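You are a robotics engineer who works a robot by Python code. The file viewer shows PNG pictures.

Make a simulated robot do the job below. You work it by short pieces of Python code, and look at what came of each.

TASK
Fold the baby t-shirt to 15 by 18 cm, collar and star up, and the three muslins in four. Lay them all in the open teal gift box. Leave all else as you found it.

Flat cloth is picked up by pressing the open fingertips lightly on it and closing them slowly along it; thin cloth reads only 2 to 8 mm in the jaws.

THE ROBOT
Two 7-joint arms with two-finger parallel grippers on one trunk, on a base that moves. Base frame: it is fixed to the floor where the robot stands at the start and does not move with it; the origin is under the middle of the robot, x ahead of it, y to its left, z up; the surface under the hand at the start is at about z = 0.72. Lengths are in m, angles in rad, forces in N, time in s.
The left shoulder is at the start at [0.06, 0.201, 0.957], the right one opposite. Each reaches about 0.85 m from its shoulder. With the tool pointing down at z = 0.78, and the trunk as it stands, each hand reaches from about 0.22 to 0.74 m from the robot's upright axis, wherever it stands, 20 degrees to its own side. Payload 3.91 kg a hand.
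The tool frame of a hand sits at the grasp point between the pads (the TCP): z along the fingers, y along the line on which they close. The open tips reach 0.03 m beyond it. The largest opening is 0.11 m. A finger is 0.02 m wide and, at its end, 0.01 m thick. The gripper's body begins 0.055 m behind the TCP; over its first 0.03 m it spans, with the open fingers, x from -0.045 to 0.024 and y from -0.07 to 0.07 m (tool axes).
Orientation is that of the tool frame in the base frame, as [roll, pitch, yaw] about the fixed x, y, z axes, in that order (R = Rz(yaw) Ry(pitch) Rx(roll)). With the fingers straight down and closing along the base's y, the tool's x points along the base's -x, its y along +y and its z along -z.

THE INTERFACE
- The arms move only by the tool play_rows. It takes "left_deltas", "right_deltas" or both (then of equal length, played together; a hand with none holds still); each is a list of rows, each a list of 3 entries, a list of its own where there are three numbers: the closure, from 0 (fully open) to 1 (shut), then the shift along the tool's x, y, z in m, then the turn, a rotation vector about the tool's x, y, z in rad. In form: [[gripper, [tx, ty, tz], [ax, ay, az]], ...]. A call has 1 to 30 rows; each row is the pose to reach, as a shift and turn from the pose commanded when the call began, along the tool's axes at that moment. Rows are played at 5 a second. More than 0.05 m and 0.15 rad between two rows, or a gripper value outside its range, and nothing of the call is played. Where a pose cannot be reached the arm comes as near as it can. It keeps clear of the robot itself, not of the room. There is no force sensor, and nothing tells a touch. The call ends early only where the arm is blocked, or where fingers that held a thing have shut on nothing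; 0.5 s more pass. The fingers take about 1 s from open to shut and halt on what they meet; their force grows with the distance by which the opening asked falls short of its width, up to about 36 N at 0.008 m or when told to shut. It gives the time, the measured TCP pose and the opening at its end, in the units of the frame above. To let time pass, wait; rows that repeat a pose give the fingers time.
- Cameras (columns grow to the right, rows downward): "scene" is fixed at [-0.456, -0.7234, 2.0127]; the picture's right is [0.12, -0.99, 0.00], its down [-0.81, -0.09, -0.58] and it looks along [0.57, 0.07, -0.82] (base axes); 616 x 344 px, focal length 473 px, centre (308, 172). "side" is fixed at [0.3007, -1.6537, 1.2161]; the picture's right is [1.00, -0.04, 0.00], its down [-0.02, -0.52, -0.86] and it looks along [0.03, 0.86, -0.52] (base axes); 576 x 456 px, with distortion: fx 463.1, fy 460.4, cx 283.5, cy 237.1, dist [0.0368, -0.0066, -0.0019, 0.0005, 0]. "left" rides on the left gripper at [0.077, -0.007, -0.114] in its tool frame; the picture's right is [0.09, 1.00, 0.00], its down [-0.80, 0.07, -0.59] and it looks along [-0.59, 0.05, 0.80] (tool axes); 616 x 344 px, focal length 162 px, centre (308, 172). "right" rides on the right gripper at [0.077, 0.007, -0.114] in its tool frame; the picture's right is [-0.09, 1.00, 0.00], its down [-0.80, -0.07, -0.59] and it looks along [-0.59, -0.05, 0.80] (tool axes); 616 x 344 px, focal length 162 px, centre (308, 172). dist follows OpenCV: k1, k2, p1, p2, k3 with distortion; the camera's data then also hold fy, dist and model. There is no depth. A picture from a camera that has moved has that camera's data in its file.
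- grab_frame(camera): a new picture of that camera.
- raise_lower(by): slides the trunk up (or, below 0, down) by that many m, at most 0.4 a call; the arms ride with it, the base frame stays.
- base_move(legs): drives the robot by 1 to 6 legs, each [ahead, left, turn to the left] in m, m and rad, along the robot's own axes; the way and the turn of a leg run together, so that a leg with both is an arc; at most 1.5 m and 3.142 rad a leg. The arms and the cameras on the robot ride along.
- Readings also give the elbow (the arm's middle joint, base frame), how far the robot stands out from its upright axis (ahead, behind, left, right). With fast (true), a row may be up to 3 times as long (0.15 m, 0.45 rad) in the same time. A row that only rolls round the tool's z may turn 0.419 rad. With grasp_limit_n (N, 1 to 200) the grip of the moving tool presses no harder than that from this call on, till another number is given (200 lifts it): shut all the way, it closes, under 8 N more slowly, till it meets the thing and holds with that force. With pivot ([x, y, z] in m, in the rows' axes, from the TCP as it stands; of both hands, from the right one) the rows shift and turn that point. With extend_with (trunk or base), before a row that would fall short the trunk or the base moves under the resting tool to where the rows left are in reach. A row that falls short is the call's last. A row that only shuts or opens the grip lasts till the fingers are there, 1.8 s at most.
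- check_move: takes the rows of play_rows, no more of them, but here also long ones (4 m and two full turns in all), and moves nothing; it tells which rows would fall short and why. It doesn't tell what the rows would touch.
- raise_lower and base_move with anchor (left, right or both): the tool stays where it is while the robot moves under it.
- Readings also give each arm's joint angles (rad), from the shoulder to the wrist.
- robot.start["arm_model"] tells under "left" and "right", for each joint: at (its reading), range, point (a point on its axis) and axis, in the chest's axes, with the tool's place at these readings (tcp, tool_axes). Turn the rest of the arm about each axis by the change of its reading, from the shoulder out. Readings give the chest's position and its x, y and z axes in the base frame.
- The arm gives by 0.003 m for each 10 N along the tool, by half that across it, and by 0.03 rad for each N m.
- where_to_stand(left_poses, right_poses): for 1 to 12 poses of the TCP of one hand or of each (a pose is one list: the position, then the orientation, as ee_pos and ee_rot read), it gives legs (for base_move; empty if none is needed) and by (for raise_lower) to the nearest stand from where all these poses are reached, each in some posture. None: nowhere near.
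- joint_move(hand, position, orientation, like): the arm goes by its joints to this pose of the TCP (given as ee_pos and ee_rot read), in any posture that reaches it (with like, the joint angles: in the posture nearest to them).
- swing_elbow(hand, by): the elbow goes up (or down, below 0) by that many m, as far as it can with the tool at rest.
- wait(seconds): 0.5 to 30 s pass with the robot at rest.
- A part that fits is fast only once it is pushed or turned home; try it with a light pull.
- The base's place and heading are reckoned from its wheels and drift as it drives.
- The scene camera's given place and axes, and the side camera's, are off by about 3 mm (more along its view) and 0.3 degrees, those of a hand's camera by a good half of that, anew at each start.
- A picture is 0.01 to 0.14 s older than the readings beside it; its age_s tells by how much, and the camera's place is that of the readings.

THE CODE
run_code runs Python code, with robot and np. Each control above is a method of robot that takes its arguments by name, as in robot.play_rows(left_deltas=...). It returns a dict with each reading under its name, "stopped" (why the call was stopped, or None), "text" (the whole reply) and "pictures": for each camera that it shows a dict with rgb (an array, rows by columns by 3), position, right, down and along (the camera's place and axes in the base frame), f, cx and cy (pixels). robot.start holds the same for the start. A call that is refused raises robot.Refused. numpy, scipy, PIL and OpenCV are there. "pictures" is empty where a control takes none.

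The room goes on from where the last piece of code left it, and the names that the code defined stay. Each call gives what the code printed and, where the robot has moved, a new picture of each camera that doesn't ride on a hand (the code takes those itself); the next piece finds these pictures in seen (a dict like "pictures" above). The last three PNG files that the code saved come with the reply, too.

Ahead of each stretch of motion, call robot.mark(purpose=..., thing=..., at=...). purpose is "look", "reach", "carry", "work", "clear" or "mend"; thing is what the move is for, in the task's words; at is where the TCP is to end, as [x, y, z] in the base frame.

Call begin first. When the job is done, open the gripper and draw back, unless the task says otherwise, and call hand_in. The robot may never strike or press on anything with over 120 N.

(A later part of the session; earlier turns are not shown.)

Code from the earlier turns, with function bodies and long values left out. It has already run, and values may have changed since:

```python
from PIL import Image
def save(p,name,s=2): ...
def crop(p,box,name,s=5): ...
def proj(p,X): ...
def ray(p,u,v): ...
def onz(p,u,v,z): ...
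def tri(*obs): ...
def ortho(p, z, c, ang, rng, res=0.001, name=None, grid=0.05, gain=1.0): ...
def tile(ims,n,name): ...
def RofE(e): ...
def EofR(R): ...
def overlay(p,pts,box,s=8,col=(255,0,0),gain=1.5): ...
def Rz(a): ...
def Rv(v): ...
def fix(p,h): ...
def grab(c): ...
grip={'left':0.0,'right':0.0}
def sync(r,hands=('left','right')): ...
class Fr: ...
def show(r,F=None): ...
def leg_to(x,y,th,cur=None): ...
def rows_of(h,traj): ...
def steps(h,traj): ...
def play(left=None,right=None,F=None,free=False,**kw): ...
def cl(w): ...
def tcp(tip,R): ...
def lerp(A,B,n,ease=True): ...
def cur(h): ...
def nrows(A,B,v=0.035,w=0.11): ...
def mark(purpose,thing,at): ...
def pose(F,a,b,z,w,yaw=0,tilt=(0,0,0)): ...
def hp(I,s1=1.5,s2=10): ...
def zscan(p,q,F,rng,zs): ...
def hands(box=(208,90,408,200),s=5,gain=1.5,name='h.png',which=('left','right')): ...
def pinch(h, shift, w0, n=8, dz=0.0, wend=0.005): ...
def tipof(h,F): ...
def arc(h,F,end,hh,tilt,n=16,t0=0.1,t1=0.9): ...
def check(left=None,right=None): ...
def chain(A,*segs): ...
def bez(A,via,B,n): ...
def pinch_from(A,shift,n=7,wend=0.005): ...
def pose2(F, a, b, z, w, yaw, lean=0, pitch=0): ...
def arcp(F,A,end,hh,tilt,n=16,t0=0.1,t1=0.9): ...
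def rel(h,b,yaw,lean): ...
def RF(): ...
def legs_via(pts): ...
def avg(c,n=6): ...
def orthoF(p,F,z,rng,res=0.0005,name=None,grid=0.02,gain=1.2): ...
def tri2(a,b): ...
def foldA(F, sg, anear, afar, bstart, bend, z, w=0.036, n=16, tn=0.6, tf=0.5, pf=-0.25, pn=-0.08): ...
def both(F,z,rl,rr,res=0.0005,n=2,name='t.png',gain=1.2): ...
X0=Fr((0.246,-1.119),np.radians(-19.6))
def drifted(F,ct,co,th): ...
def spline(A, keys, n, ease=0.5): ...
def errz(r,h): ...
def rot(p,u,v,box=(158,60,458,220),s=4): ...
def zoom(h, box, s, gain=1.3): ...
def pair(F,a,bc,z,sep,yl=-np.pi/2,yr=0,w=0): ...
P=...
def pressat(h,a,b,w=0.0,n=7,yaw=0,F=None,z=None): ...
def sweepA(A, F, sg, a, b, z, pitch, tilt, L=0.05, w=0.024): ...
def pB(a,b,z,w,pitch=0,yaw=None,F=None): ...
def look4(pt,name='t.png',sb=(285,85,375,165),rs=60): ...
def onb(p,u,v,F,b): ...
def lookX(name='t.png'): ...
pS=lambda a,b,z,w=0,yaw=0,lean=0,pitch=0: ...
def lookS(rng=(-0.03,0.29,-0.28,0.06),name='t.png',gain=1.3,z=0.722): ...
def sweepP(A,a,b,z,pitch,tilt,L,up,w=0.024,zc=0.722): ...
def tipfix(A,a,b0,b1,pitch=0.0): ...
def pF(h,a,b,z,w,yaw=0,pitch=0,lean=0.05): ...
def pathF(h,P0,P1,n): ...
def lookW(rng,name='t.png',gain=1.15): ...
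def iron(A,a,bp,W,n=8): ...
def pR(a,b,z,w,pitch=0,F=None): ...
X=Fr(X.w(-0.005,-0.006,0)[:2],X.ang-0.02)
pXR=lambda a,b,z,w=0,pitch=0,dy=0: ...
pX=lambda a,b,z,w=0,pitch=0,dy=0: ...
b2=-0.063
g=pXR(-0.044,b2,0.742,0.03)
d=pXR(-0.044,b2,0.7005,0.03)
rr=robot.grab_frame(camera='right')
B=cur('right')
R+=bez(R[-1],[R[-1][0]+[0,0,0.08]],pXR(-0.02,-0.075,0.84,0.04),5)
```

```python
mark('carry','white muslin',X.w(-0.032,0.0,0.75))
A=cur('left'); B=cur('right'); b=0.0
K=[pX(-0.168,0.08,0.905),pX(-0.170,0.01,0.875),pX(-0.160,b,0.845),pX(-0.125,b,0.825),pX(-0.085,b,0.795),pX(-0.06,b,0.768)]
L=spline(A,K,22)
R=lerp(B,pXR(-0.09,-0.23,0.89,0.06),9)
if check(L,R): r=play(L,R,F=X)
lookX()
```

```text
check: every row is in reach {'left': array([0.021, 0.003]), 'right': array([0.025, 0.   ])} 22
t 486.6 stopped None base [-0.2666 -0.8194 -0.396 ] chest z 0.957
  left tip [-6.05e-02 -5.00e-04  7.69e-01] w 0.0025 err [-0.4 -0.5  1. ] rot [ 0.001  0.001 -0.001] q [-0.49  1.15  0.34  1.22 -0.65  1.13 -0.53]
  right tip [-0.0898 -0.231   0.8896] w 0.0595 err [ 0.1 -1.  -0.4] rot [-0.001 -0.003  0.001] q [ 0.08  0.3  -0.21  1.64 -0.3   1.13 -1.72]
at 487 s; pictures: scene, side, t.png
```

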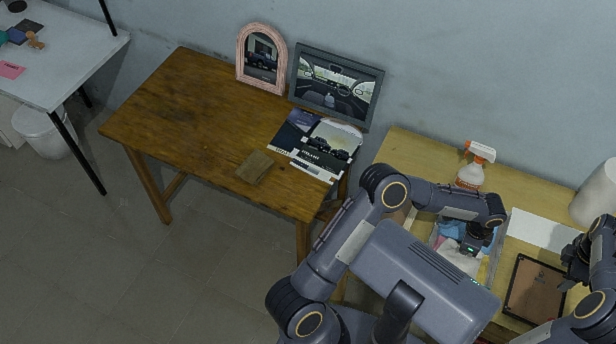

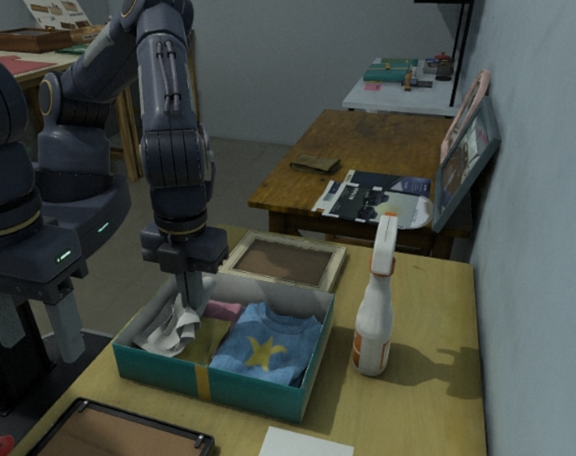

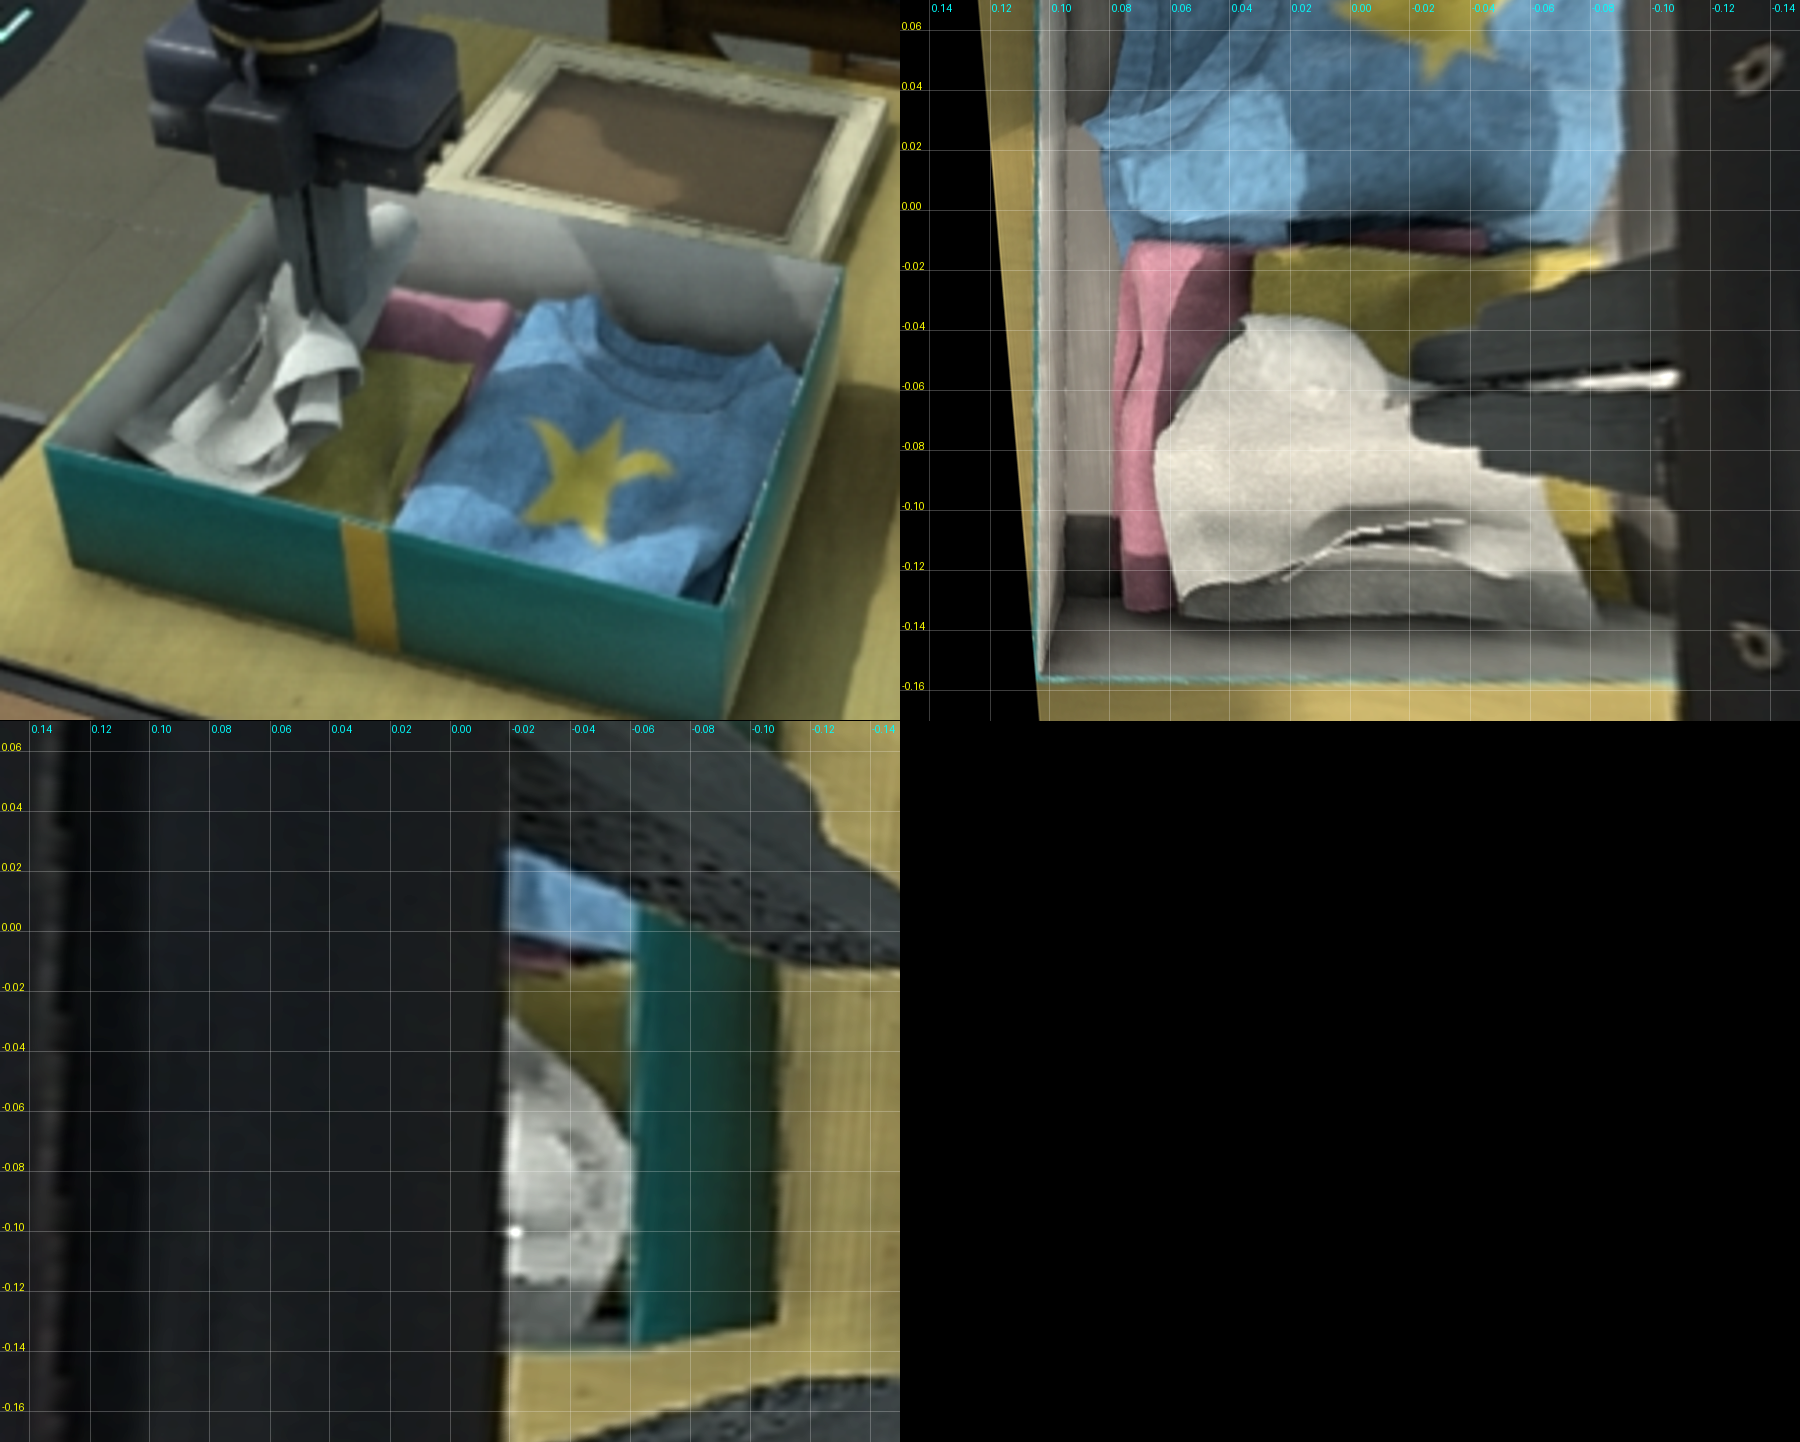

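```python
A=cur('left')
L=spline(A,[pX(-0.038,b,0.75),pX(-0.027,b,0.734),pX(-0.028,b,0.721)],8)
if check(L): r=play(L,F=X)
lookX()
```

```text
check: every row is in reach {'left': array([0.01, 0.  ])} 8
t 488.6 stopped None base [-0.2666 -0.8194 -0.396 ] chest z 0.957
  left tip [-2.810e-02 -6.000e-04  7.212e-01] w 0.0025 err [-0.  -0.6  0.2] rot [ 0.003  0.003 -0.001] q [-0.46  1.28  0.31  1.09 -0.66  1.11 -0.6 ]
  right tip [-0.0897 -0.2311  0.8896] w 0.0595 err [ 0.2 -1.1 -0.4] rot [-0.001 -0.003  0.001] q [ 0.08  0.3  -0.21  1.64 -0.3   1.13 -1.72]
at 489 s; pictures: scene, side, t.png
```

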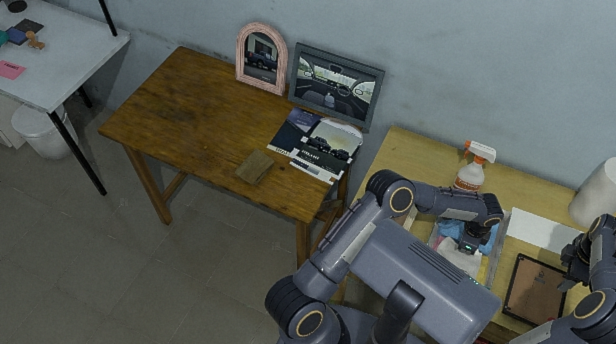

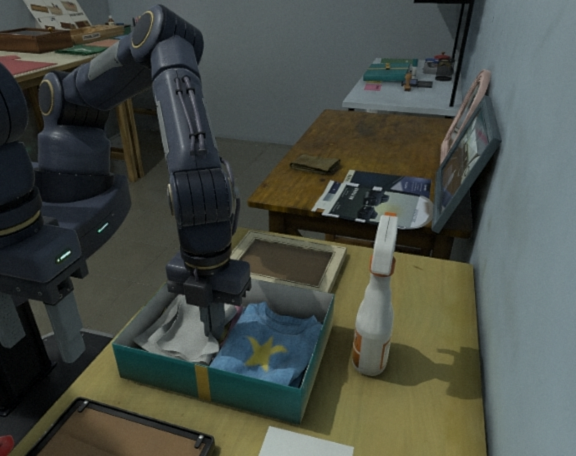

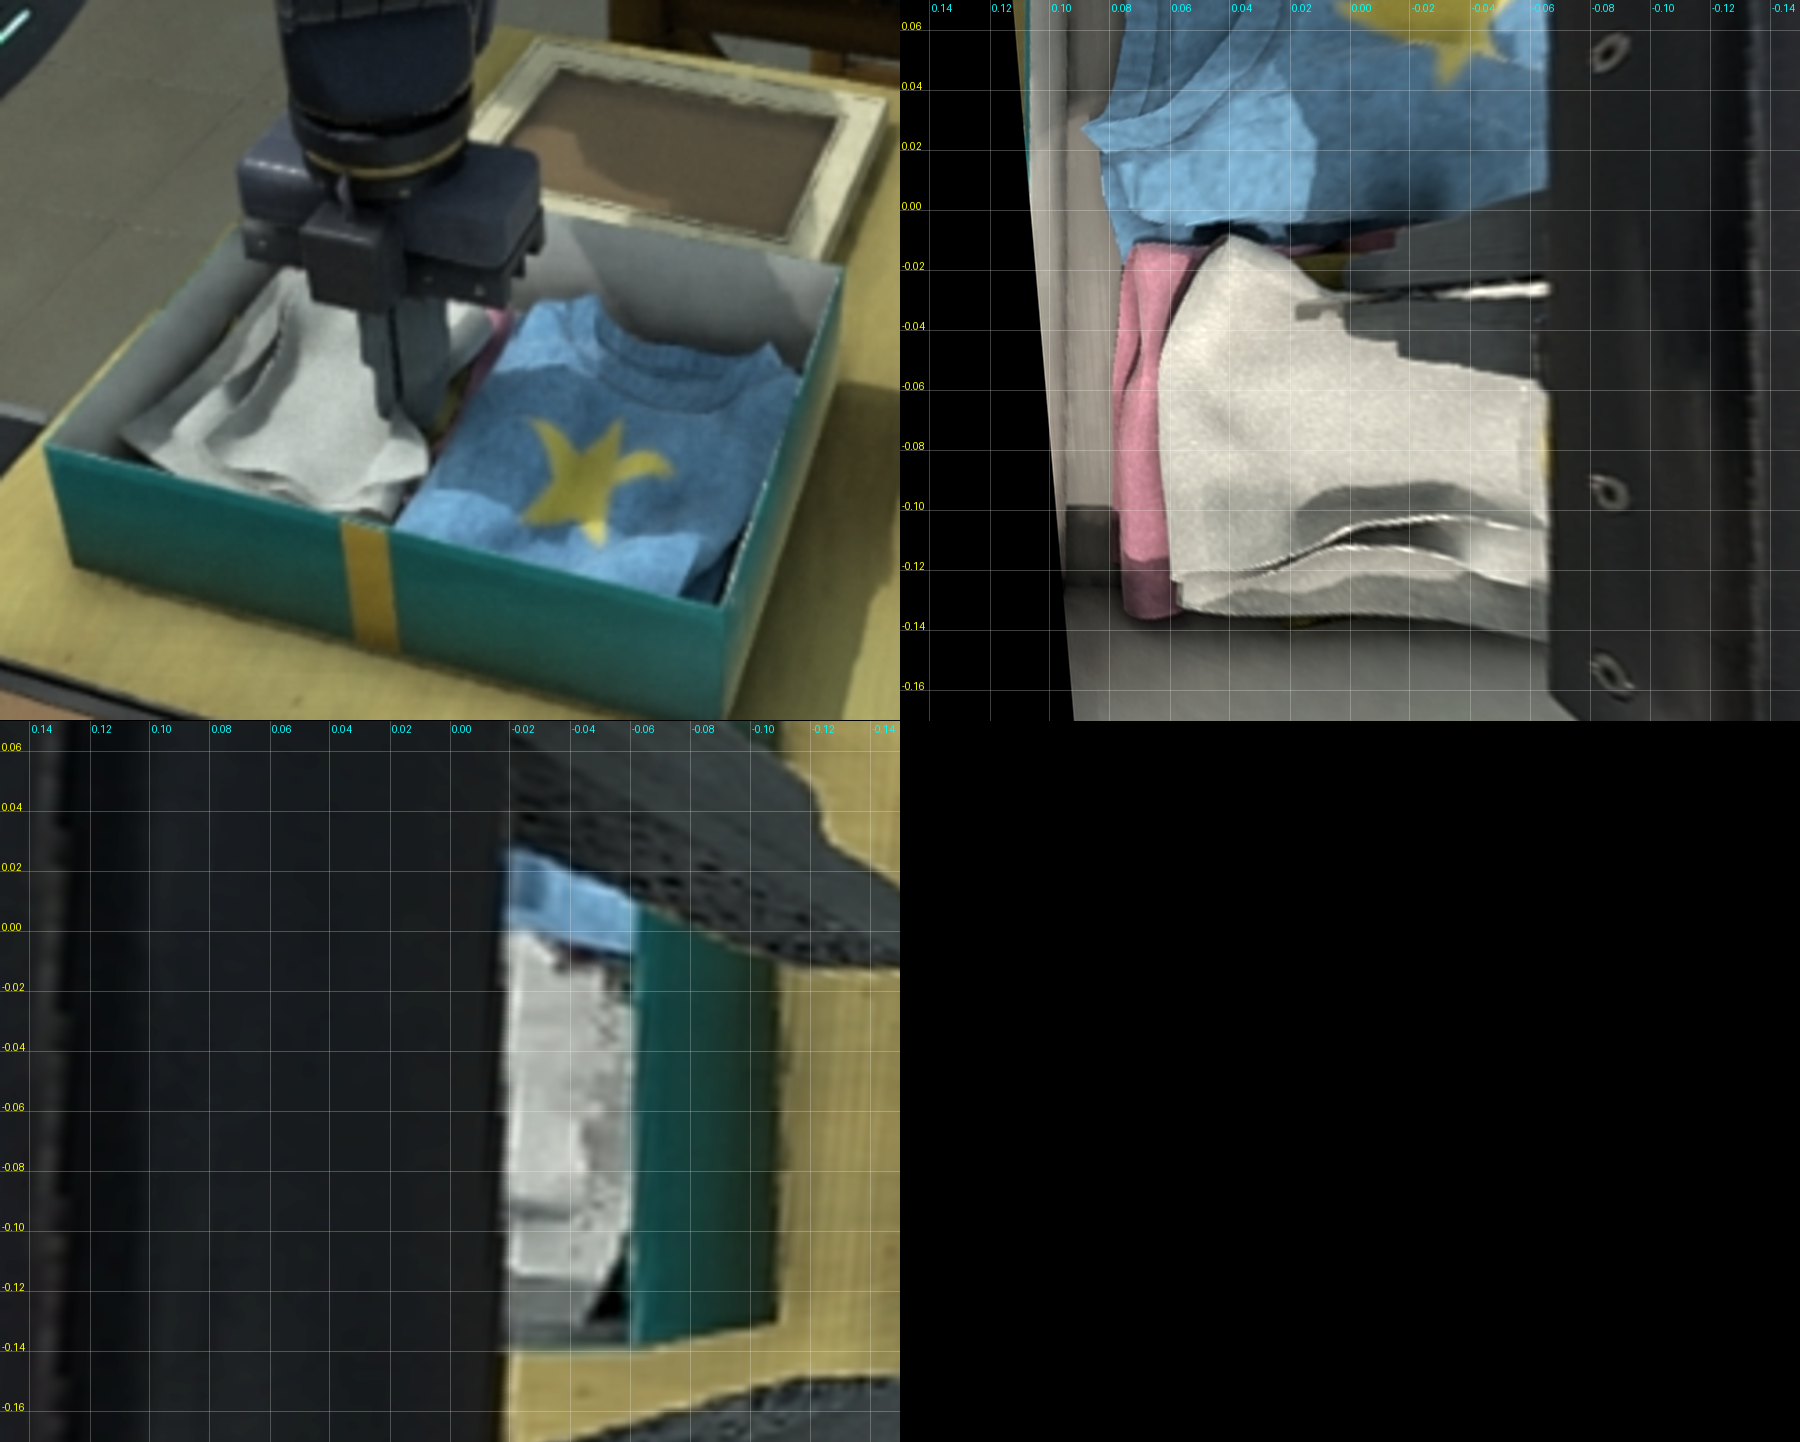

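```python
mark('clear','white muslin',X.w(-0.045,-0.01,0.80))
A=cur('left')
L=lerp(A,pX(-0.030,-0.002,0.710,0,-0.03),4)
if check(L): r=play(L,F=X)
```

```text
check: every row is in reach {'left': array([0.003, 0.009])} 4
t 489.8 stopped None base [-0.2666 -0.8194 -0.396 ] chest z 0.957
  left tip [-0.0297 -0.0033  0.7132] w 0.0025 err [ 0.3 -1.3  3.2] rot [ 0.001  0.002 -0.002] q [-0.48  1.28  0.29  1.12 -0.69  1.06 -0.57]
  right tip [-0.0899 -0.2312  0.8896] w 0.0595 err [-0.  -1.2 -0.4] rot [-0.001 -0.003  0.001] q [ 0.08  0.3  -0.21  1.64 -0.3   1.13 -1.72]
at 490 s; pictures: scene, side
```

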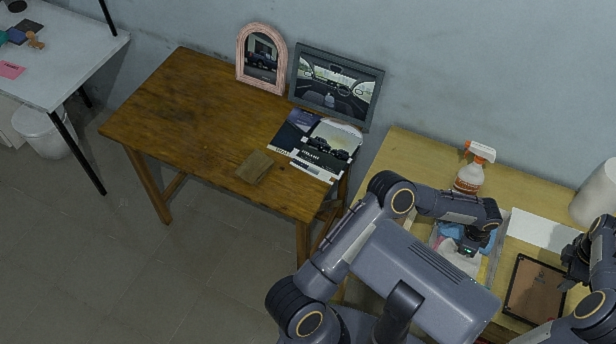

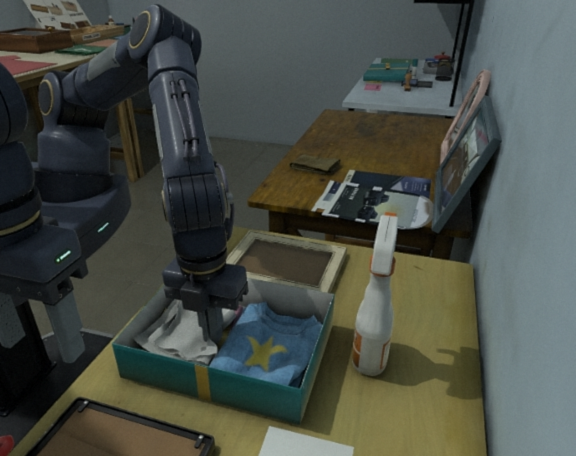

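```python
A=cur('left'); b=-0.003
L=chain(A,(pX(-0.031,b,0.7117,0.008,-0.05),2,False),(pX(-0.042,b,0.7102,0.03,-0.08),5,False),(pX(-0.043,b,0.7102,0.03,-0.08),1),(pX(-0.05,0.0,0.785,0.03,0),5))
if check(L): r=play(L,F=X)
lookX()
crop(avg('side',5),(110,260,260,390),'c.png',s=8)
```

```text
check: every row is in reach {'left': array([0.019, 0.02 ])} 13
t 492.9 stopped None base [-0.2666 -0.8194 -0.396 ] chest z 0.956
  left tip [-0.0501 -0.0012  0.7854] w 0.0297 err [-0.2 -1.3  0.4] rot [ 0.001 -0.004 -0.001] q [-0.5   1.14  0.35  1.17 -0.64  1.18 -0.56]
  right tip [-0.0897 -0.2311  0.8896] w 0.0595 err [ 0.2 -1.1 -0.4] rot [-0.001 -0.003  0.001] q [ 0.08  0.3  -0.21  1.64 -0.3   1.13 -1.72]
at 493 s; pictures: scene, side, t.png, c.png
```

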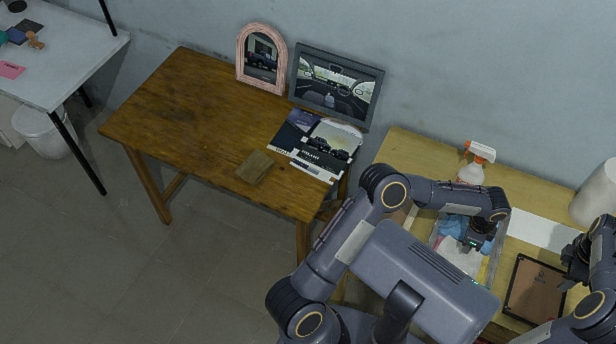

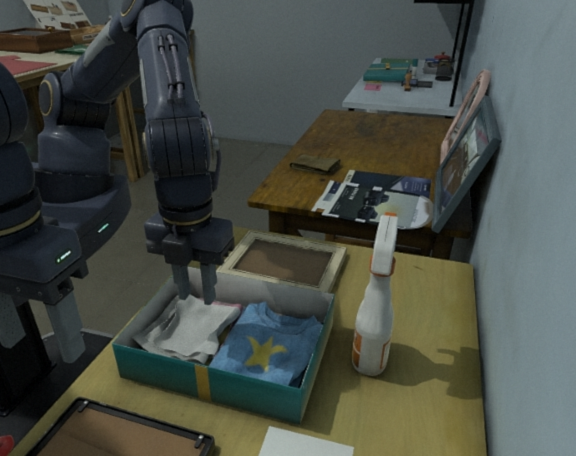

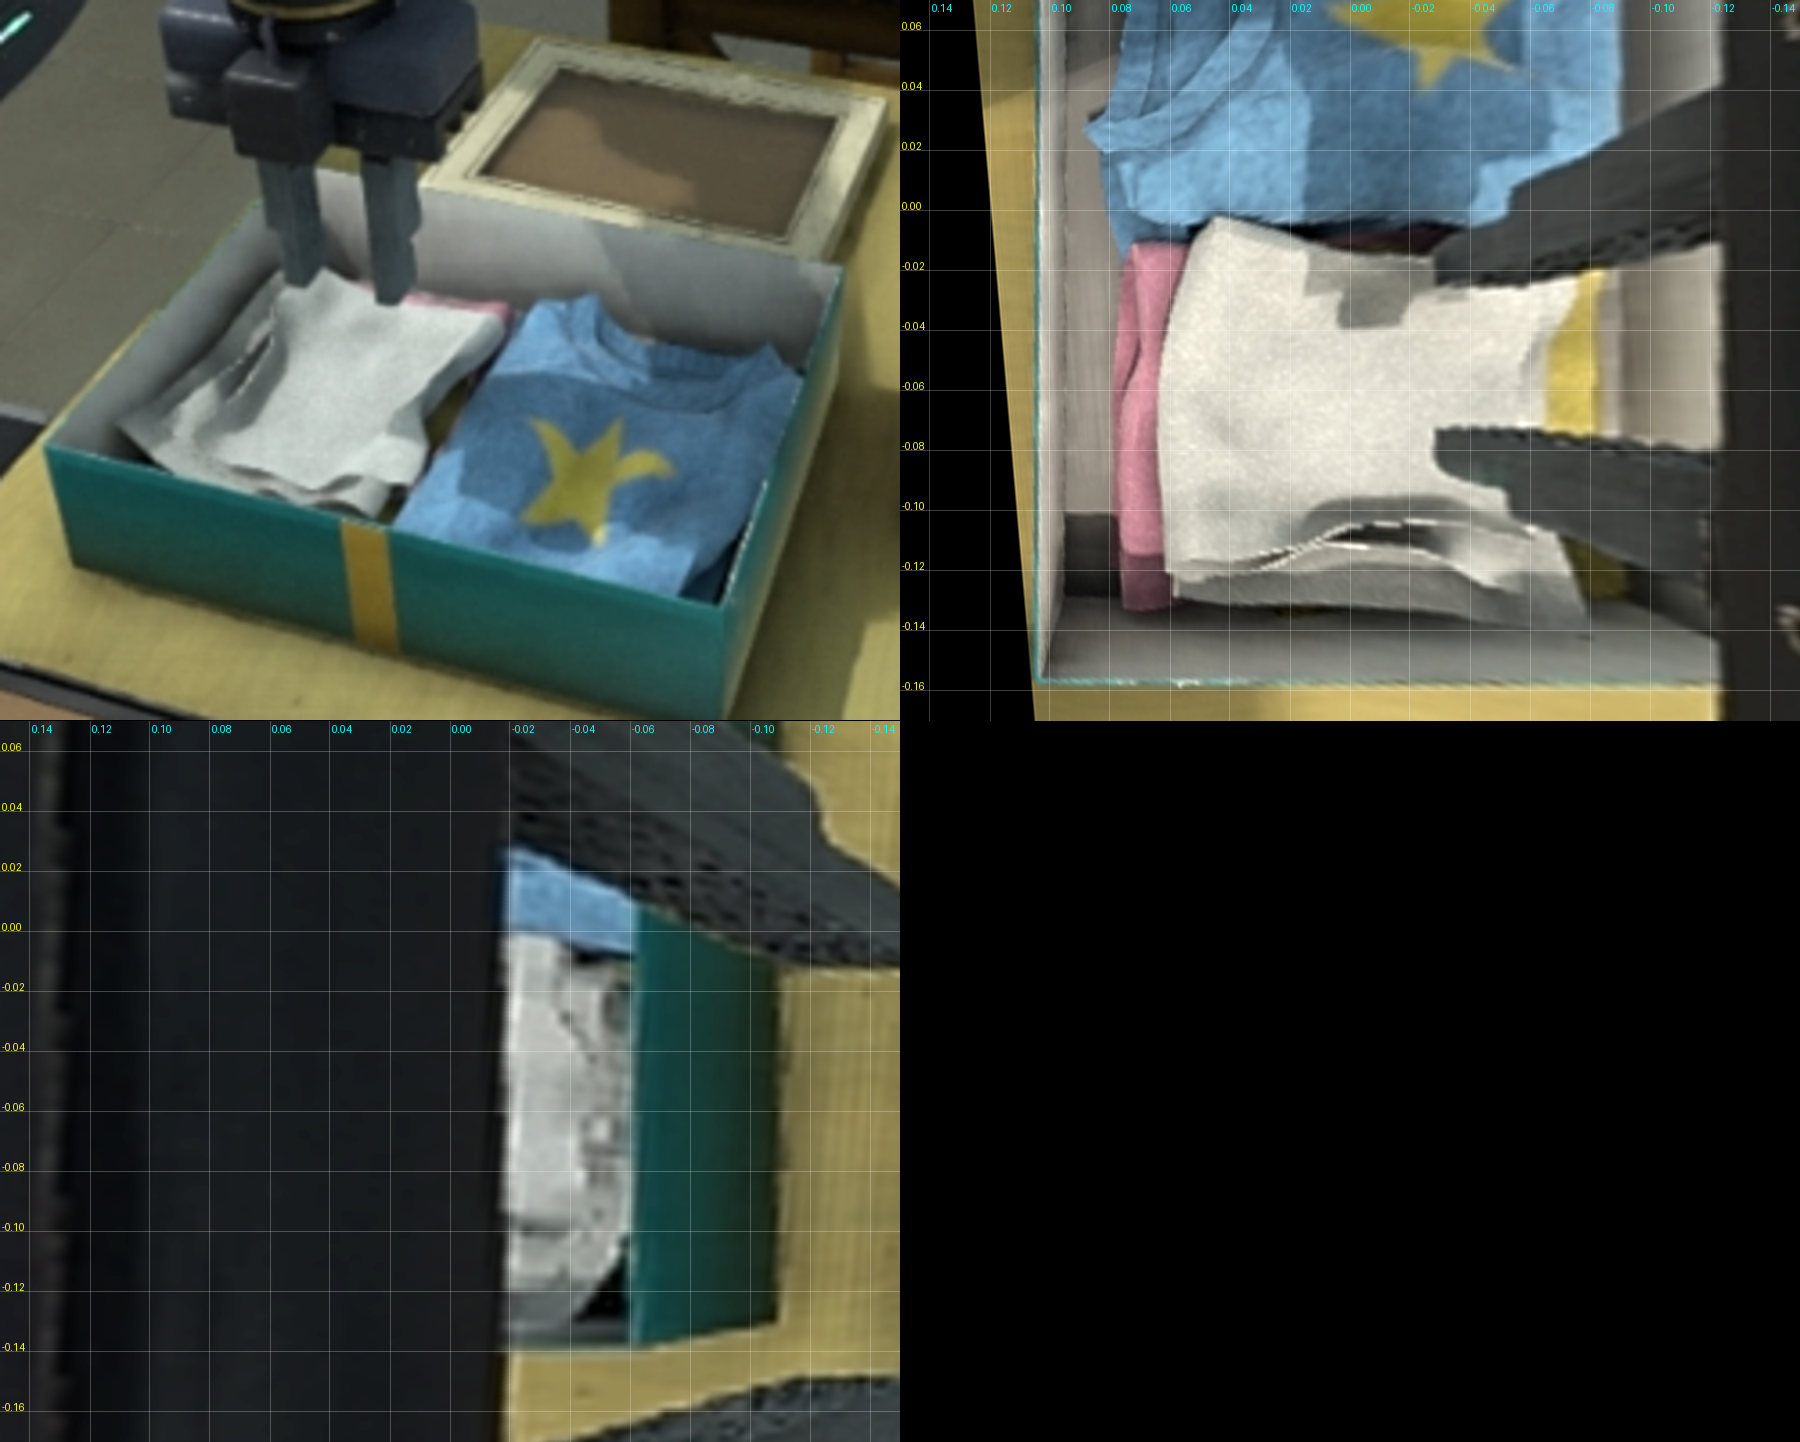

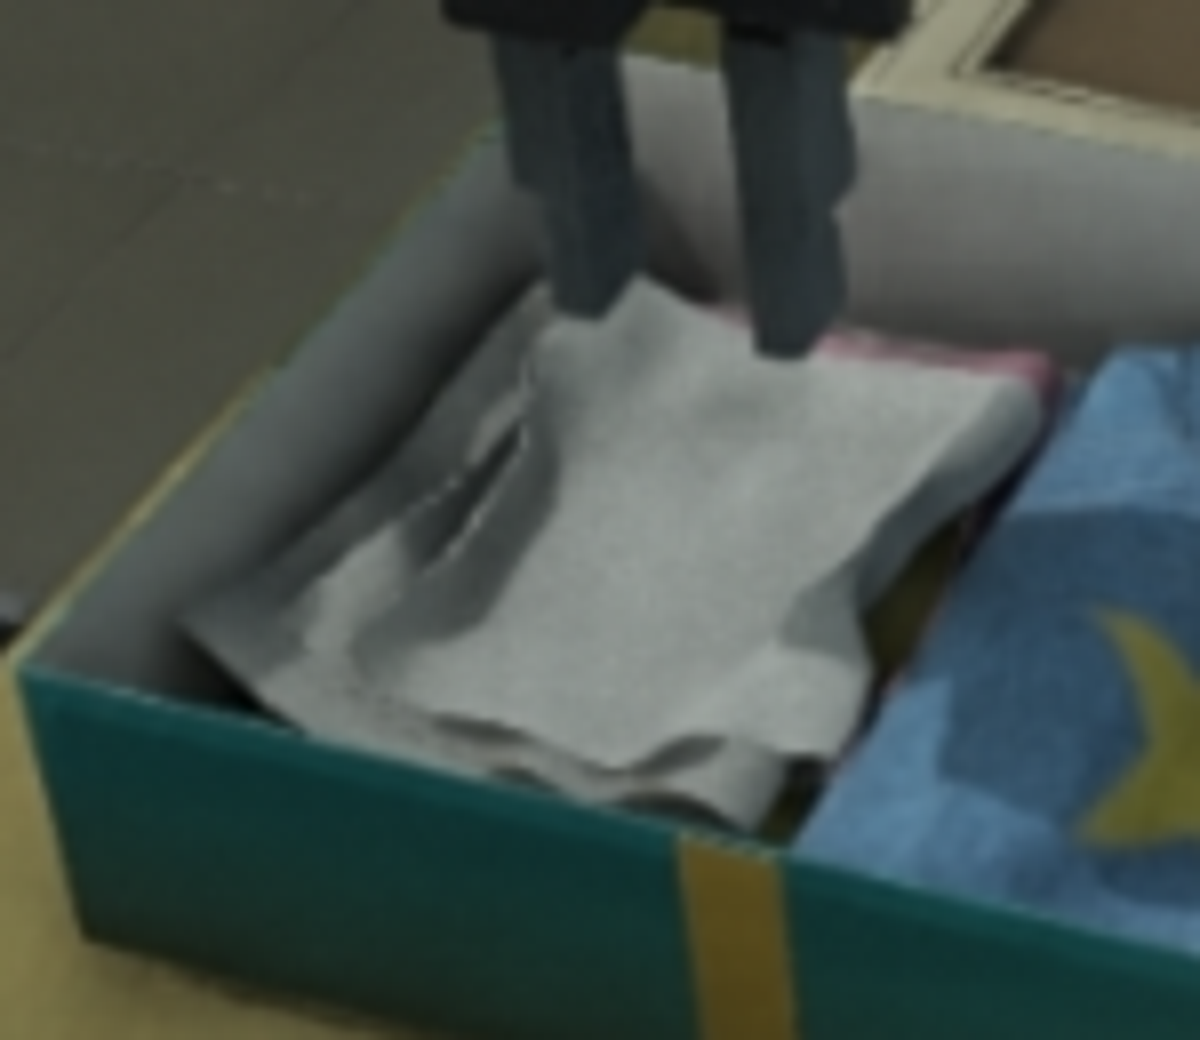

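```python
pl=avg('left',10); ps=avg('side',12); pc=avg('scene',10)
i1=orthoF(pl,X,0.73,(-0.15,0.02,-0.10,0.10),1/4500,gain=1.0)
i2=Image.fromarray(np.clip(ps['rgb']*1.7,0,255).astype(np.uint8)).crop((120,290,240,375)).resize((1080,765),Image.BICUBIC)
i3=orthoF(pc,X0,0.73,(-0.15,0.02,-0.10,0.10),1/4500,gain=1.1)
tile([i1,i2,i3],2,'t2.png')
```

```text
at 493 s; pictures: none, as the robot has not moved
```

View /workdir/runs/start0/t2.png

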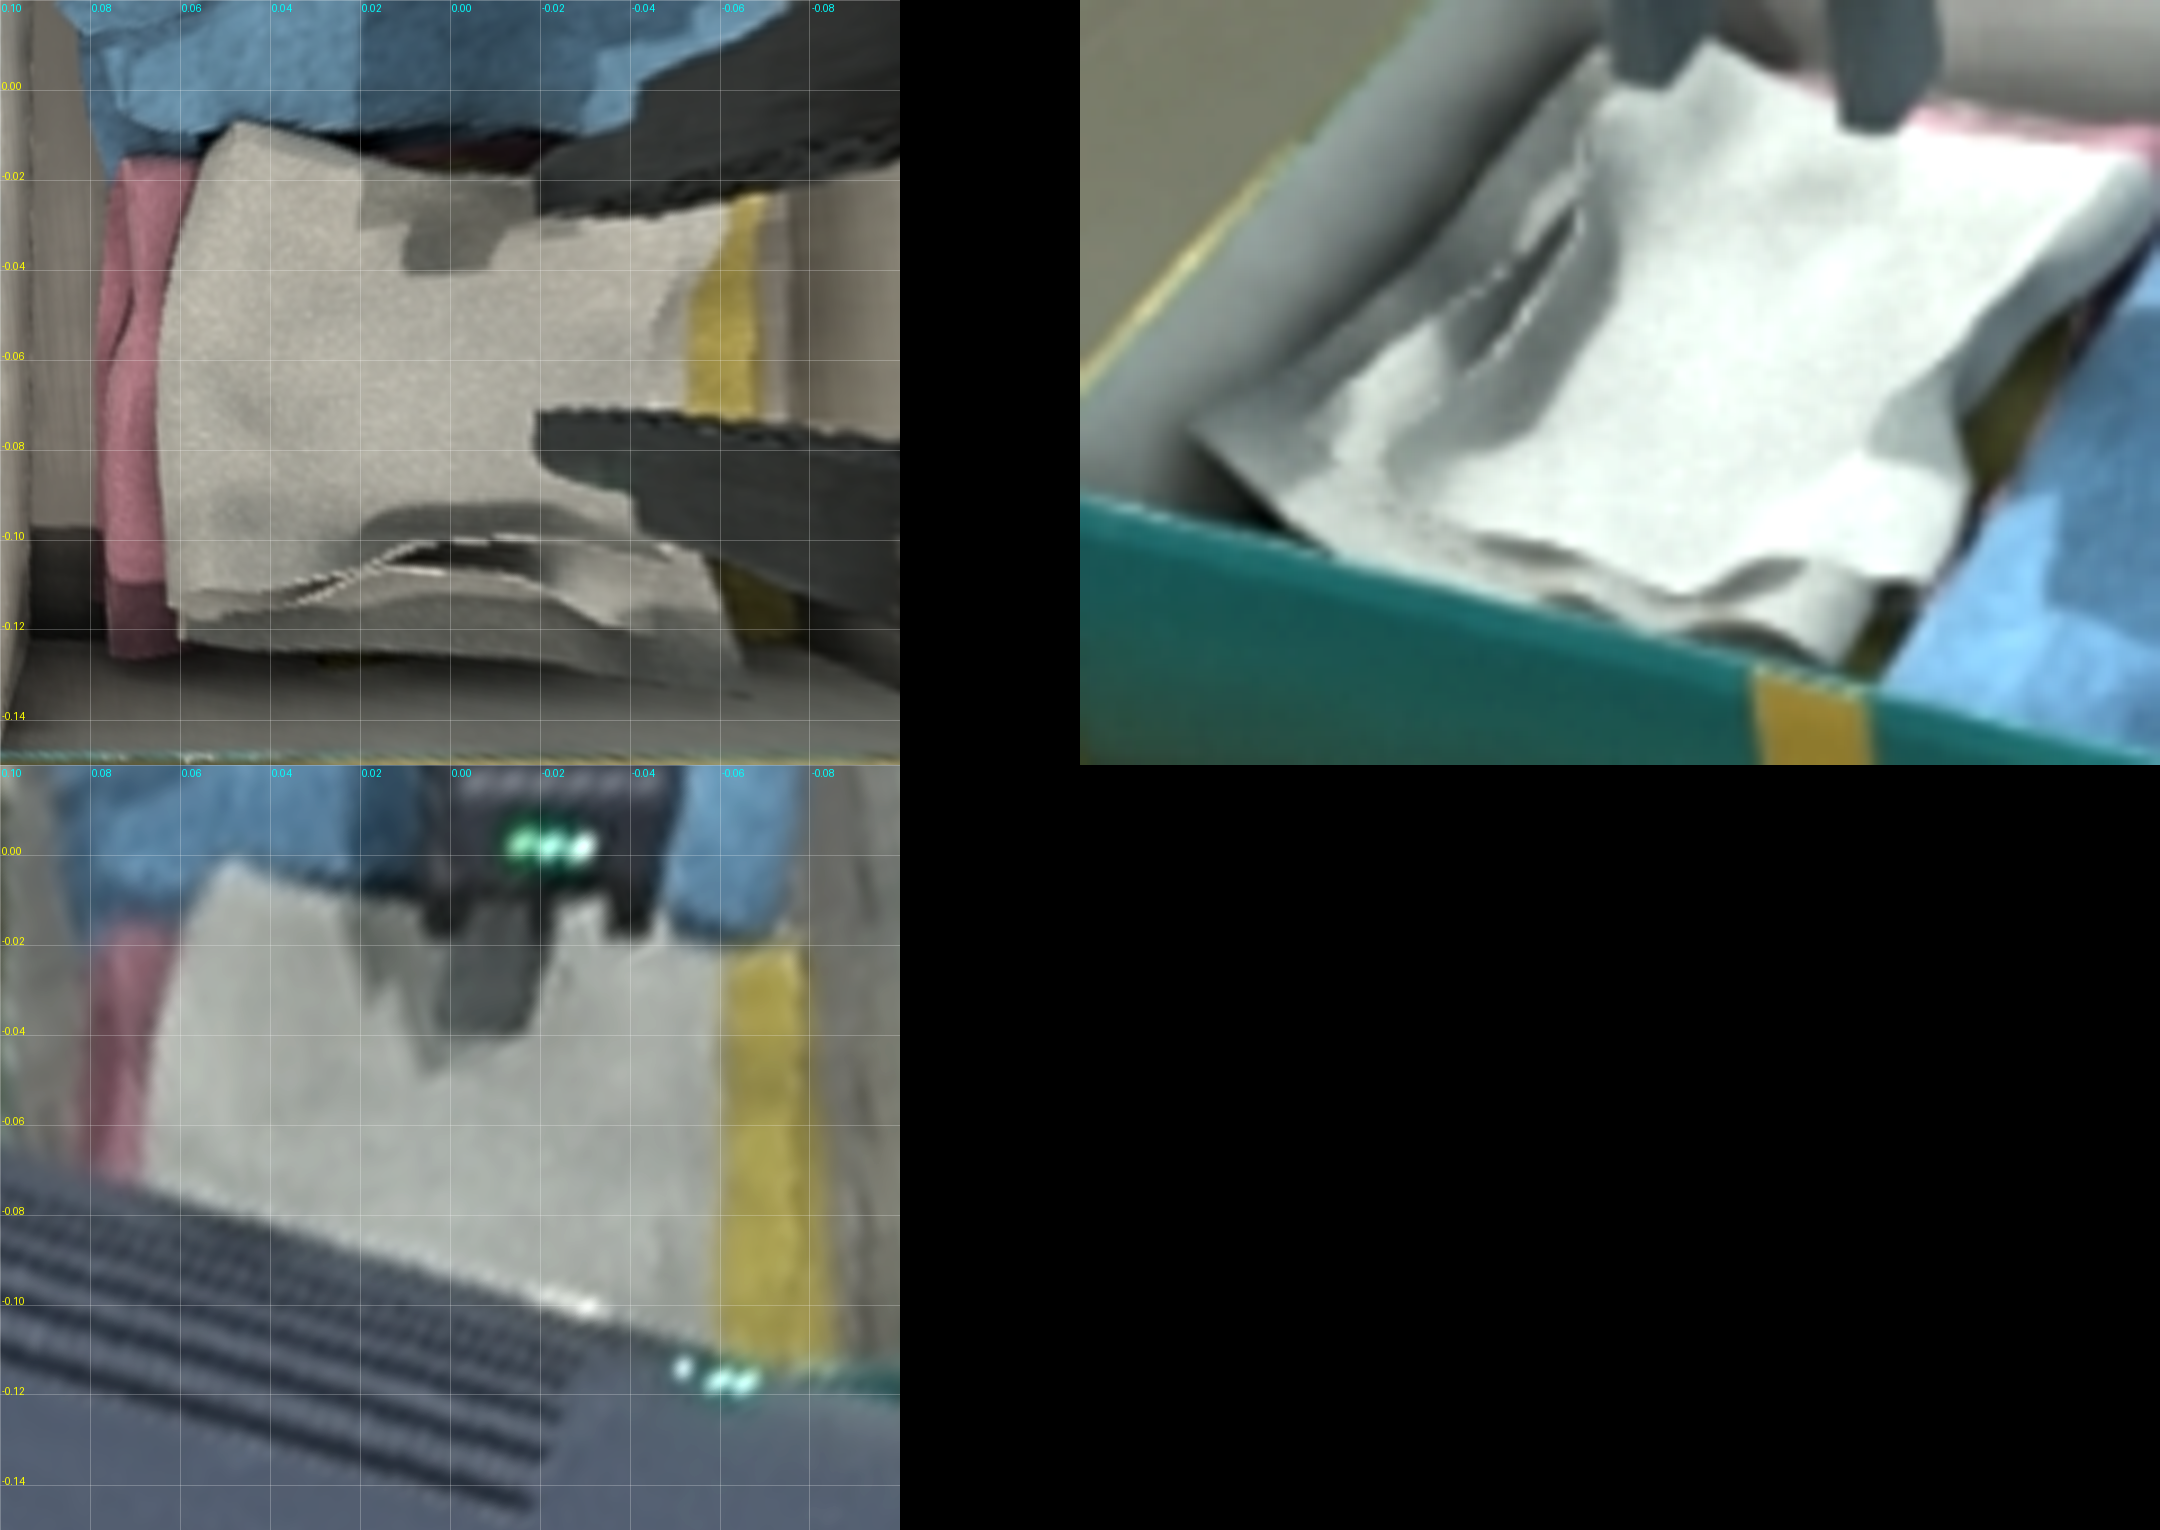

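```python
mark('work','white muslin',X.w(-0.088,-0.03,0.738))
A=cur('left')
g=pX(-0.066,-0.026,0.745,0.0); d=pX(-0.066,-0.026,0.7075,0.0)
L=lerp(A,g,4)+lerp(g,d,5)
if check(L): r=play(L,F=X)
lookX()
```

```text
check: every row is in reach {'left': array([0.015, 0.   ])} 9
t 495.4 stopped None base [-0.2666 -0.8194 -0.396 ] chest z 0.956
  left tip [-0.0661 -0.0263  0.7077] w 0.0 err [-0.1 -0.3  0.2] rot [ 0.001 -0.002 -0.001] q [-0.53  1.29  0.3   1.17 -0.68  1.04 -0.49]
  right tip [-0.0897 -0.2311  0.8896] w 0.0595 err [ 0.2 -1.1 -0.4] rot [-0.001 -0.003  0.001] q [ 0.08  0.3  -0.21  1.64 -0.3   1.13 -1.72]
at 495 s; pictures: scene, side, t.png
```

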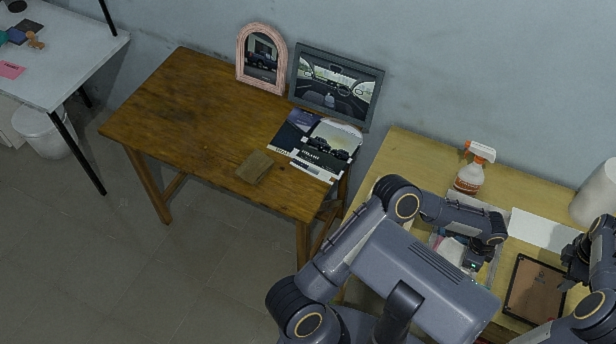

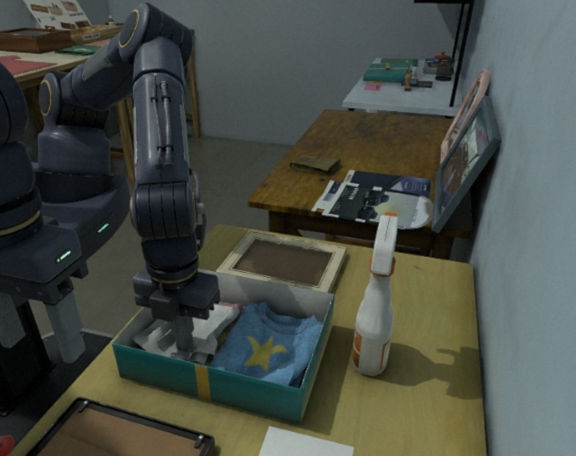

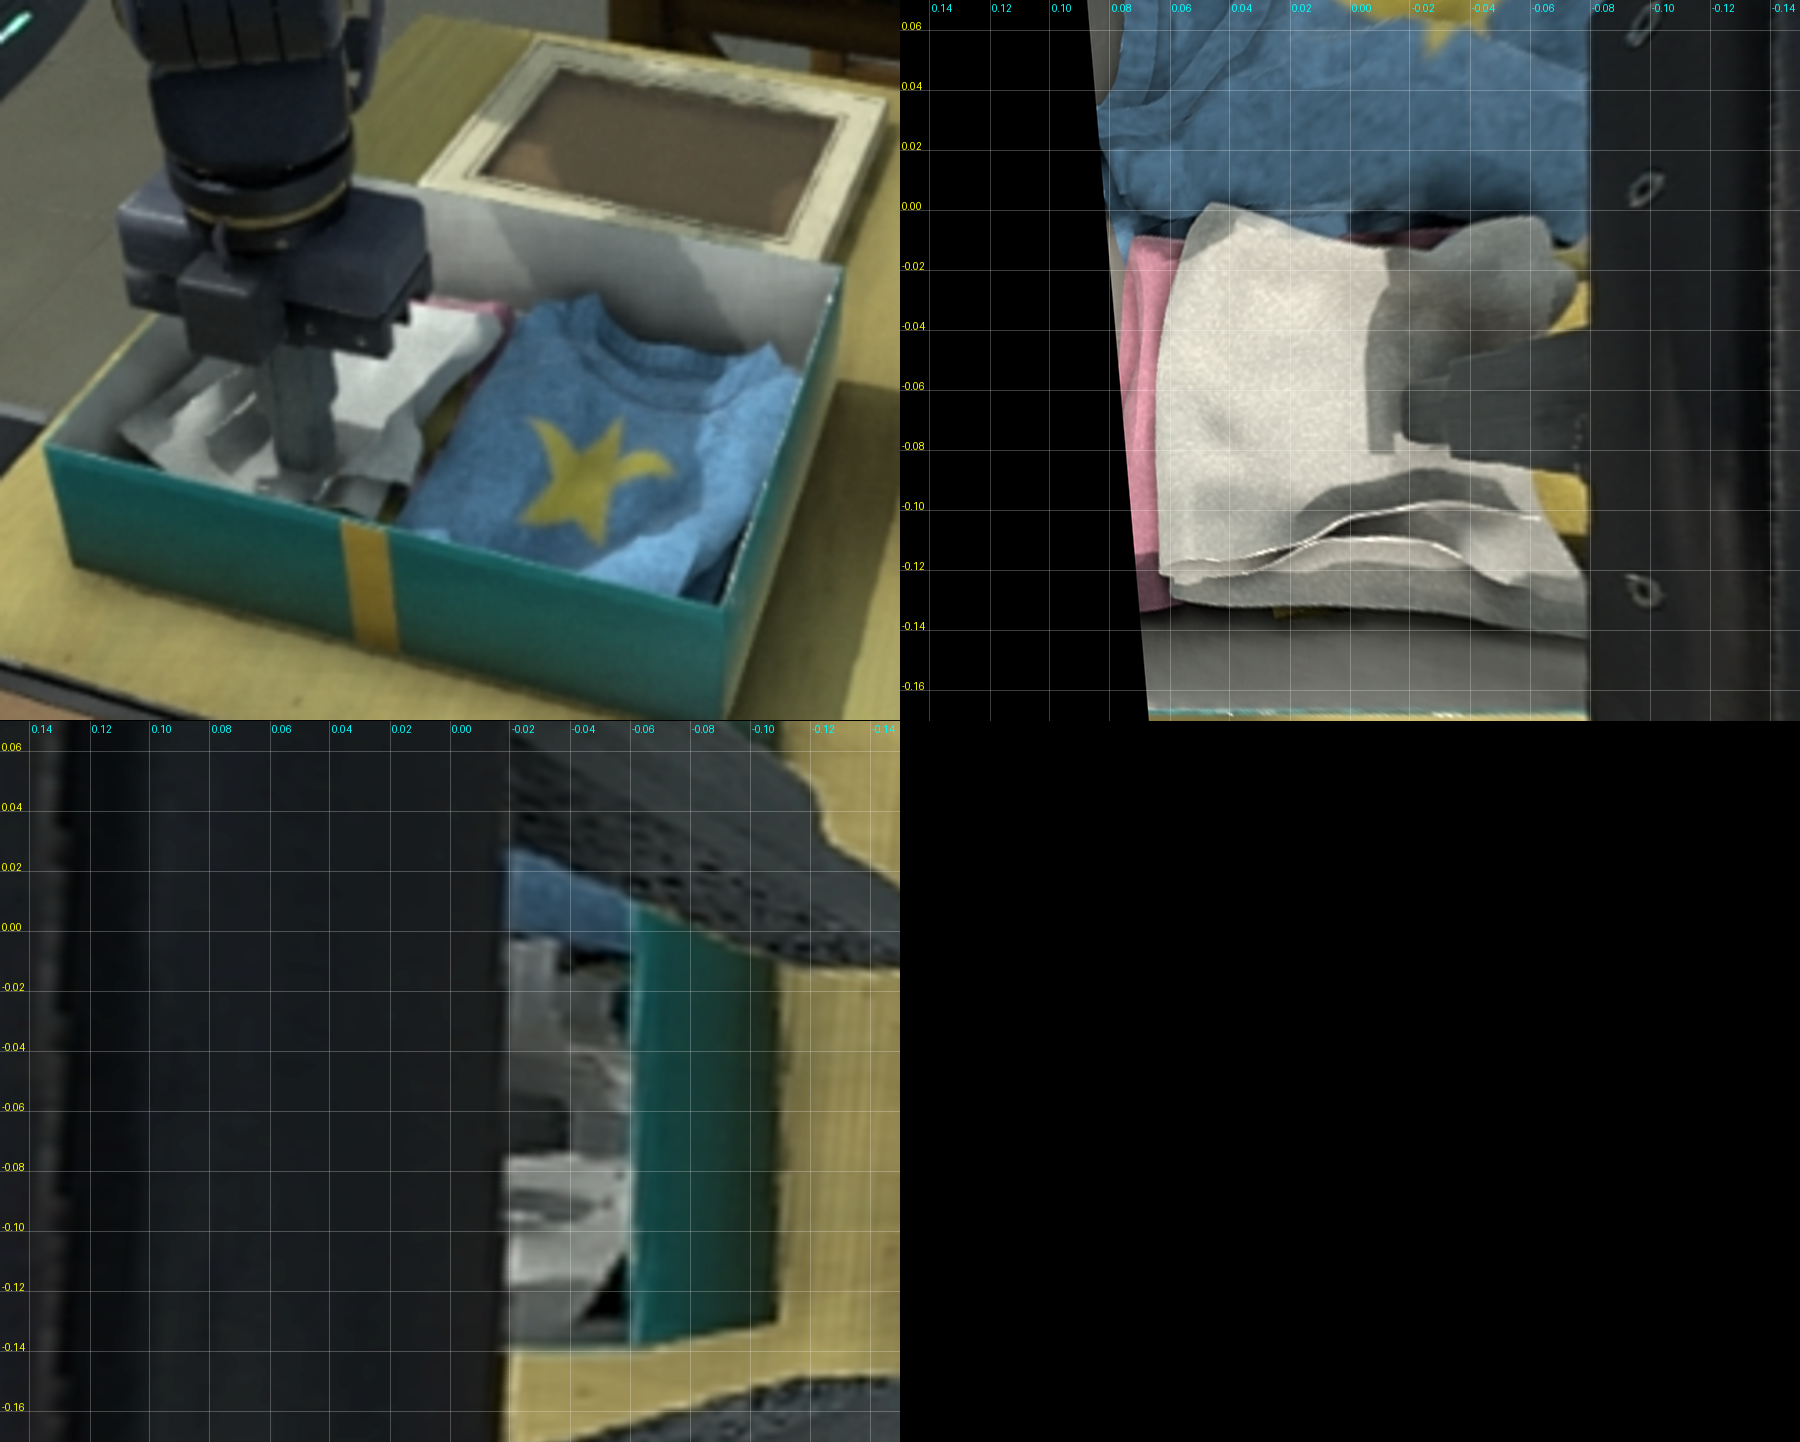

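```python
A=cur('left')
L=chain(A,(pX(-0.066,-0.026,0.7038),2),(pX(-0.087,-0.028,0.7038),6))
if check(L): r=play(L,F=X)
lookX()
```

```text
check: every row is in reach {'left': array([0.004, 0.   ])} 8
t 497.2 stopped None base [-0.2666 -0.8194 -0.396 ] chest z 0.957
  left tip [-0.0859 -0.0288  0.7057] w 0.0 err [ 0.9 -0.8  1.9] rot [-0.    -0.006 -0.001] q [-0.55  1.27  0.3   1.24 -0.68  1.   -0.44]
  right tip [-0.0899 -0.231   0.8896] w 0.0595 err [ 0.  -1.  -0.4] rot [-0.001 -0.003  0.001] q [ 0.08  0.3  -0.21  1.64 -0.3   1.13 -1.72]
at 497 s; pictures: scene, side, t.png
```

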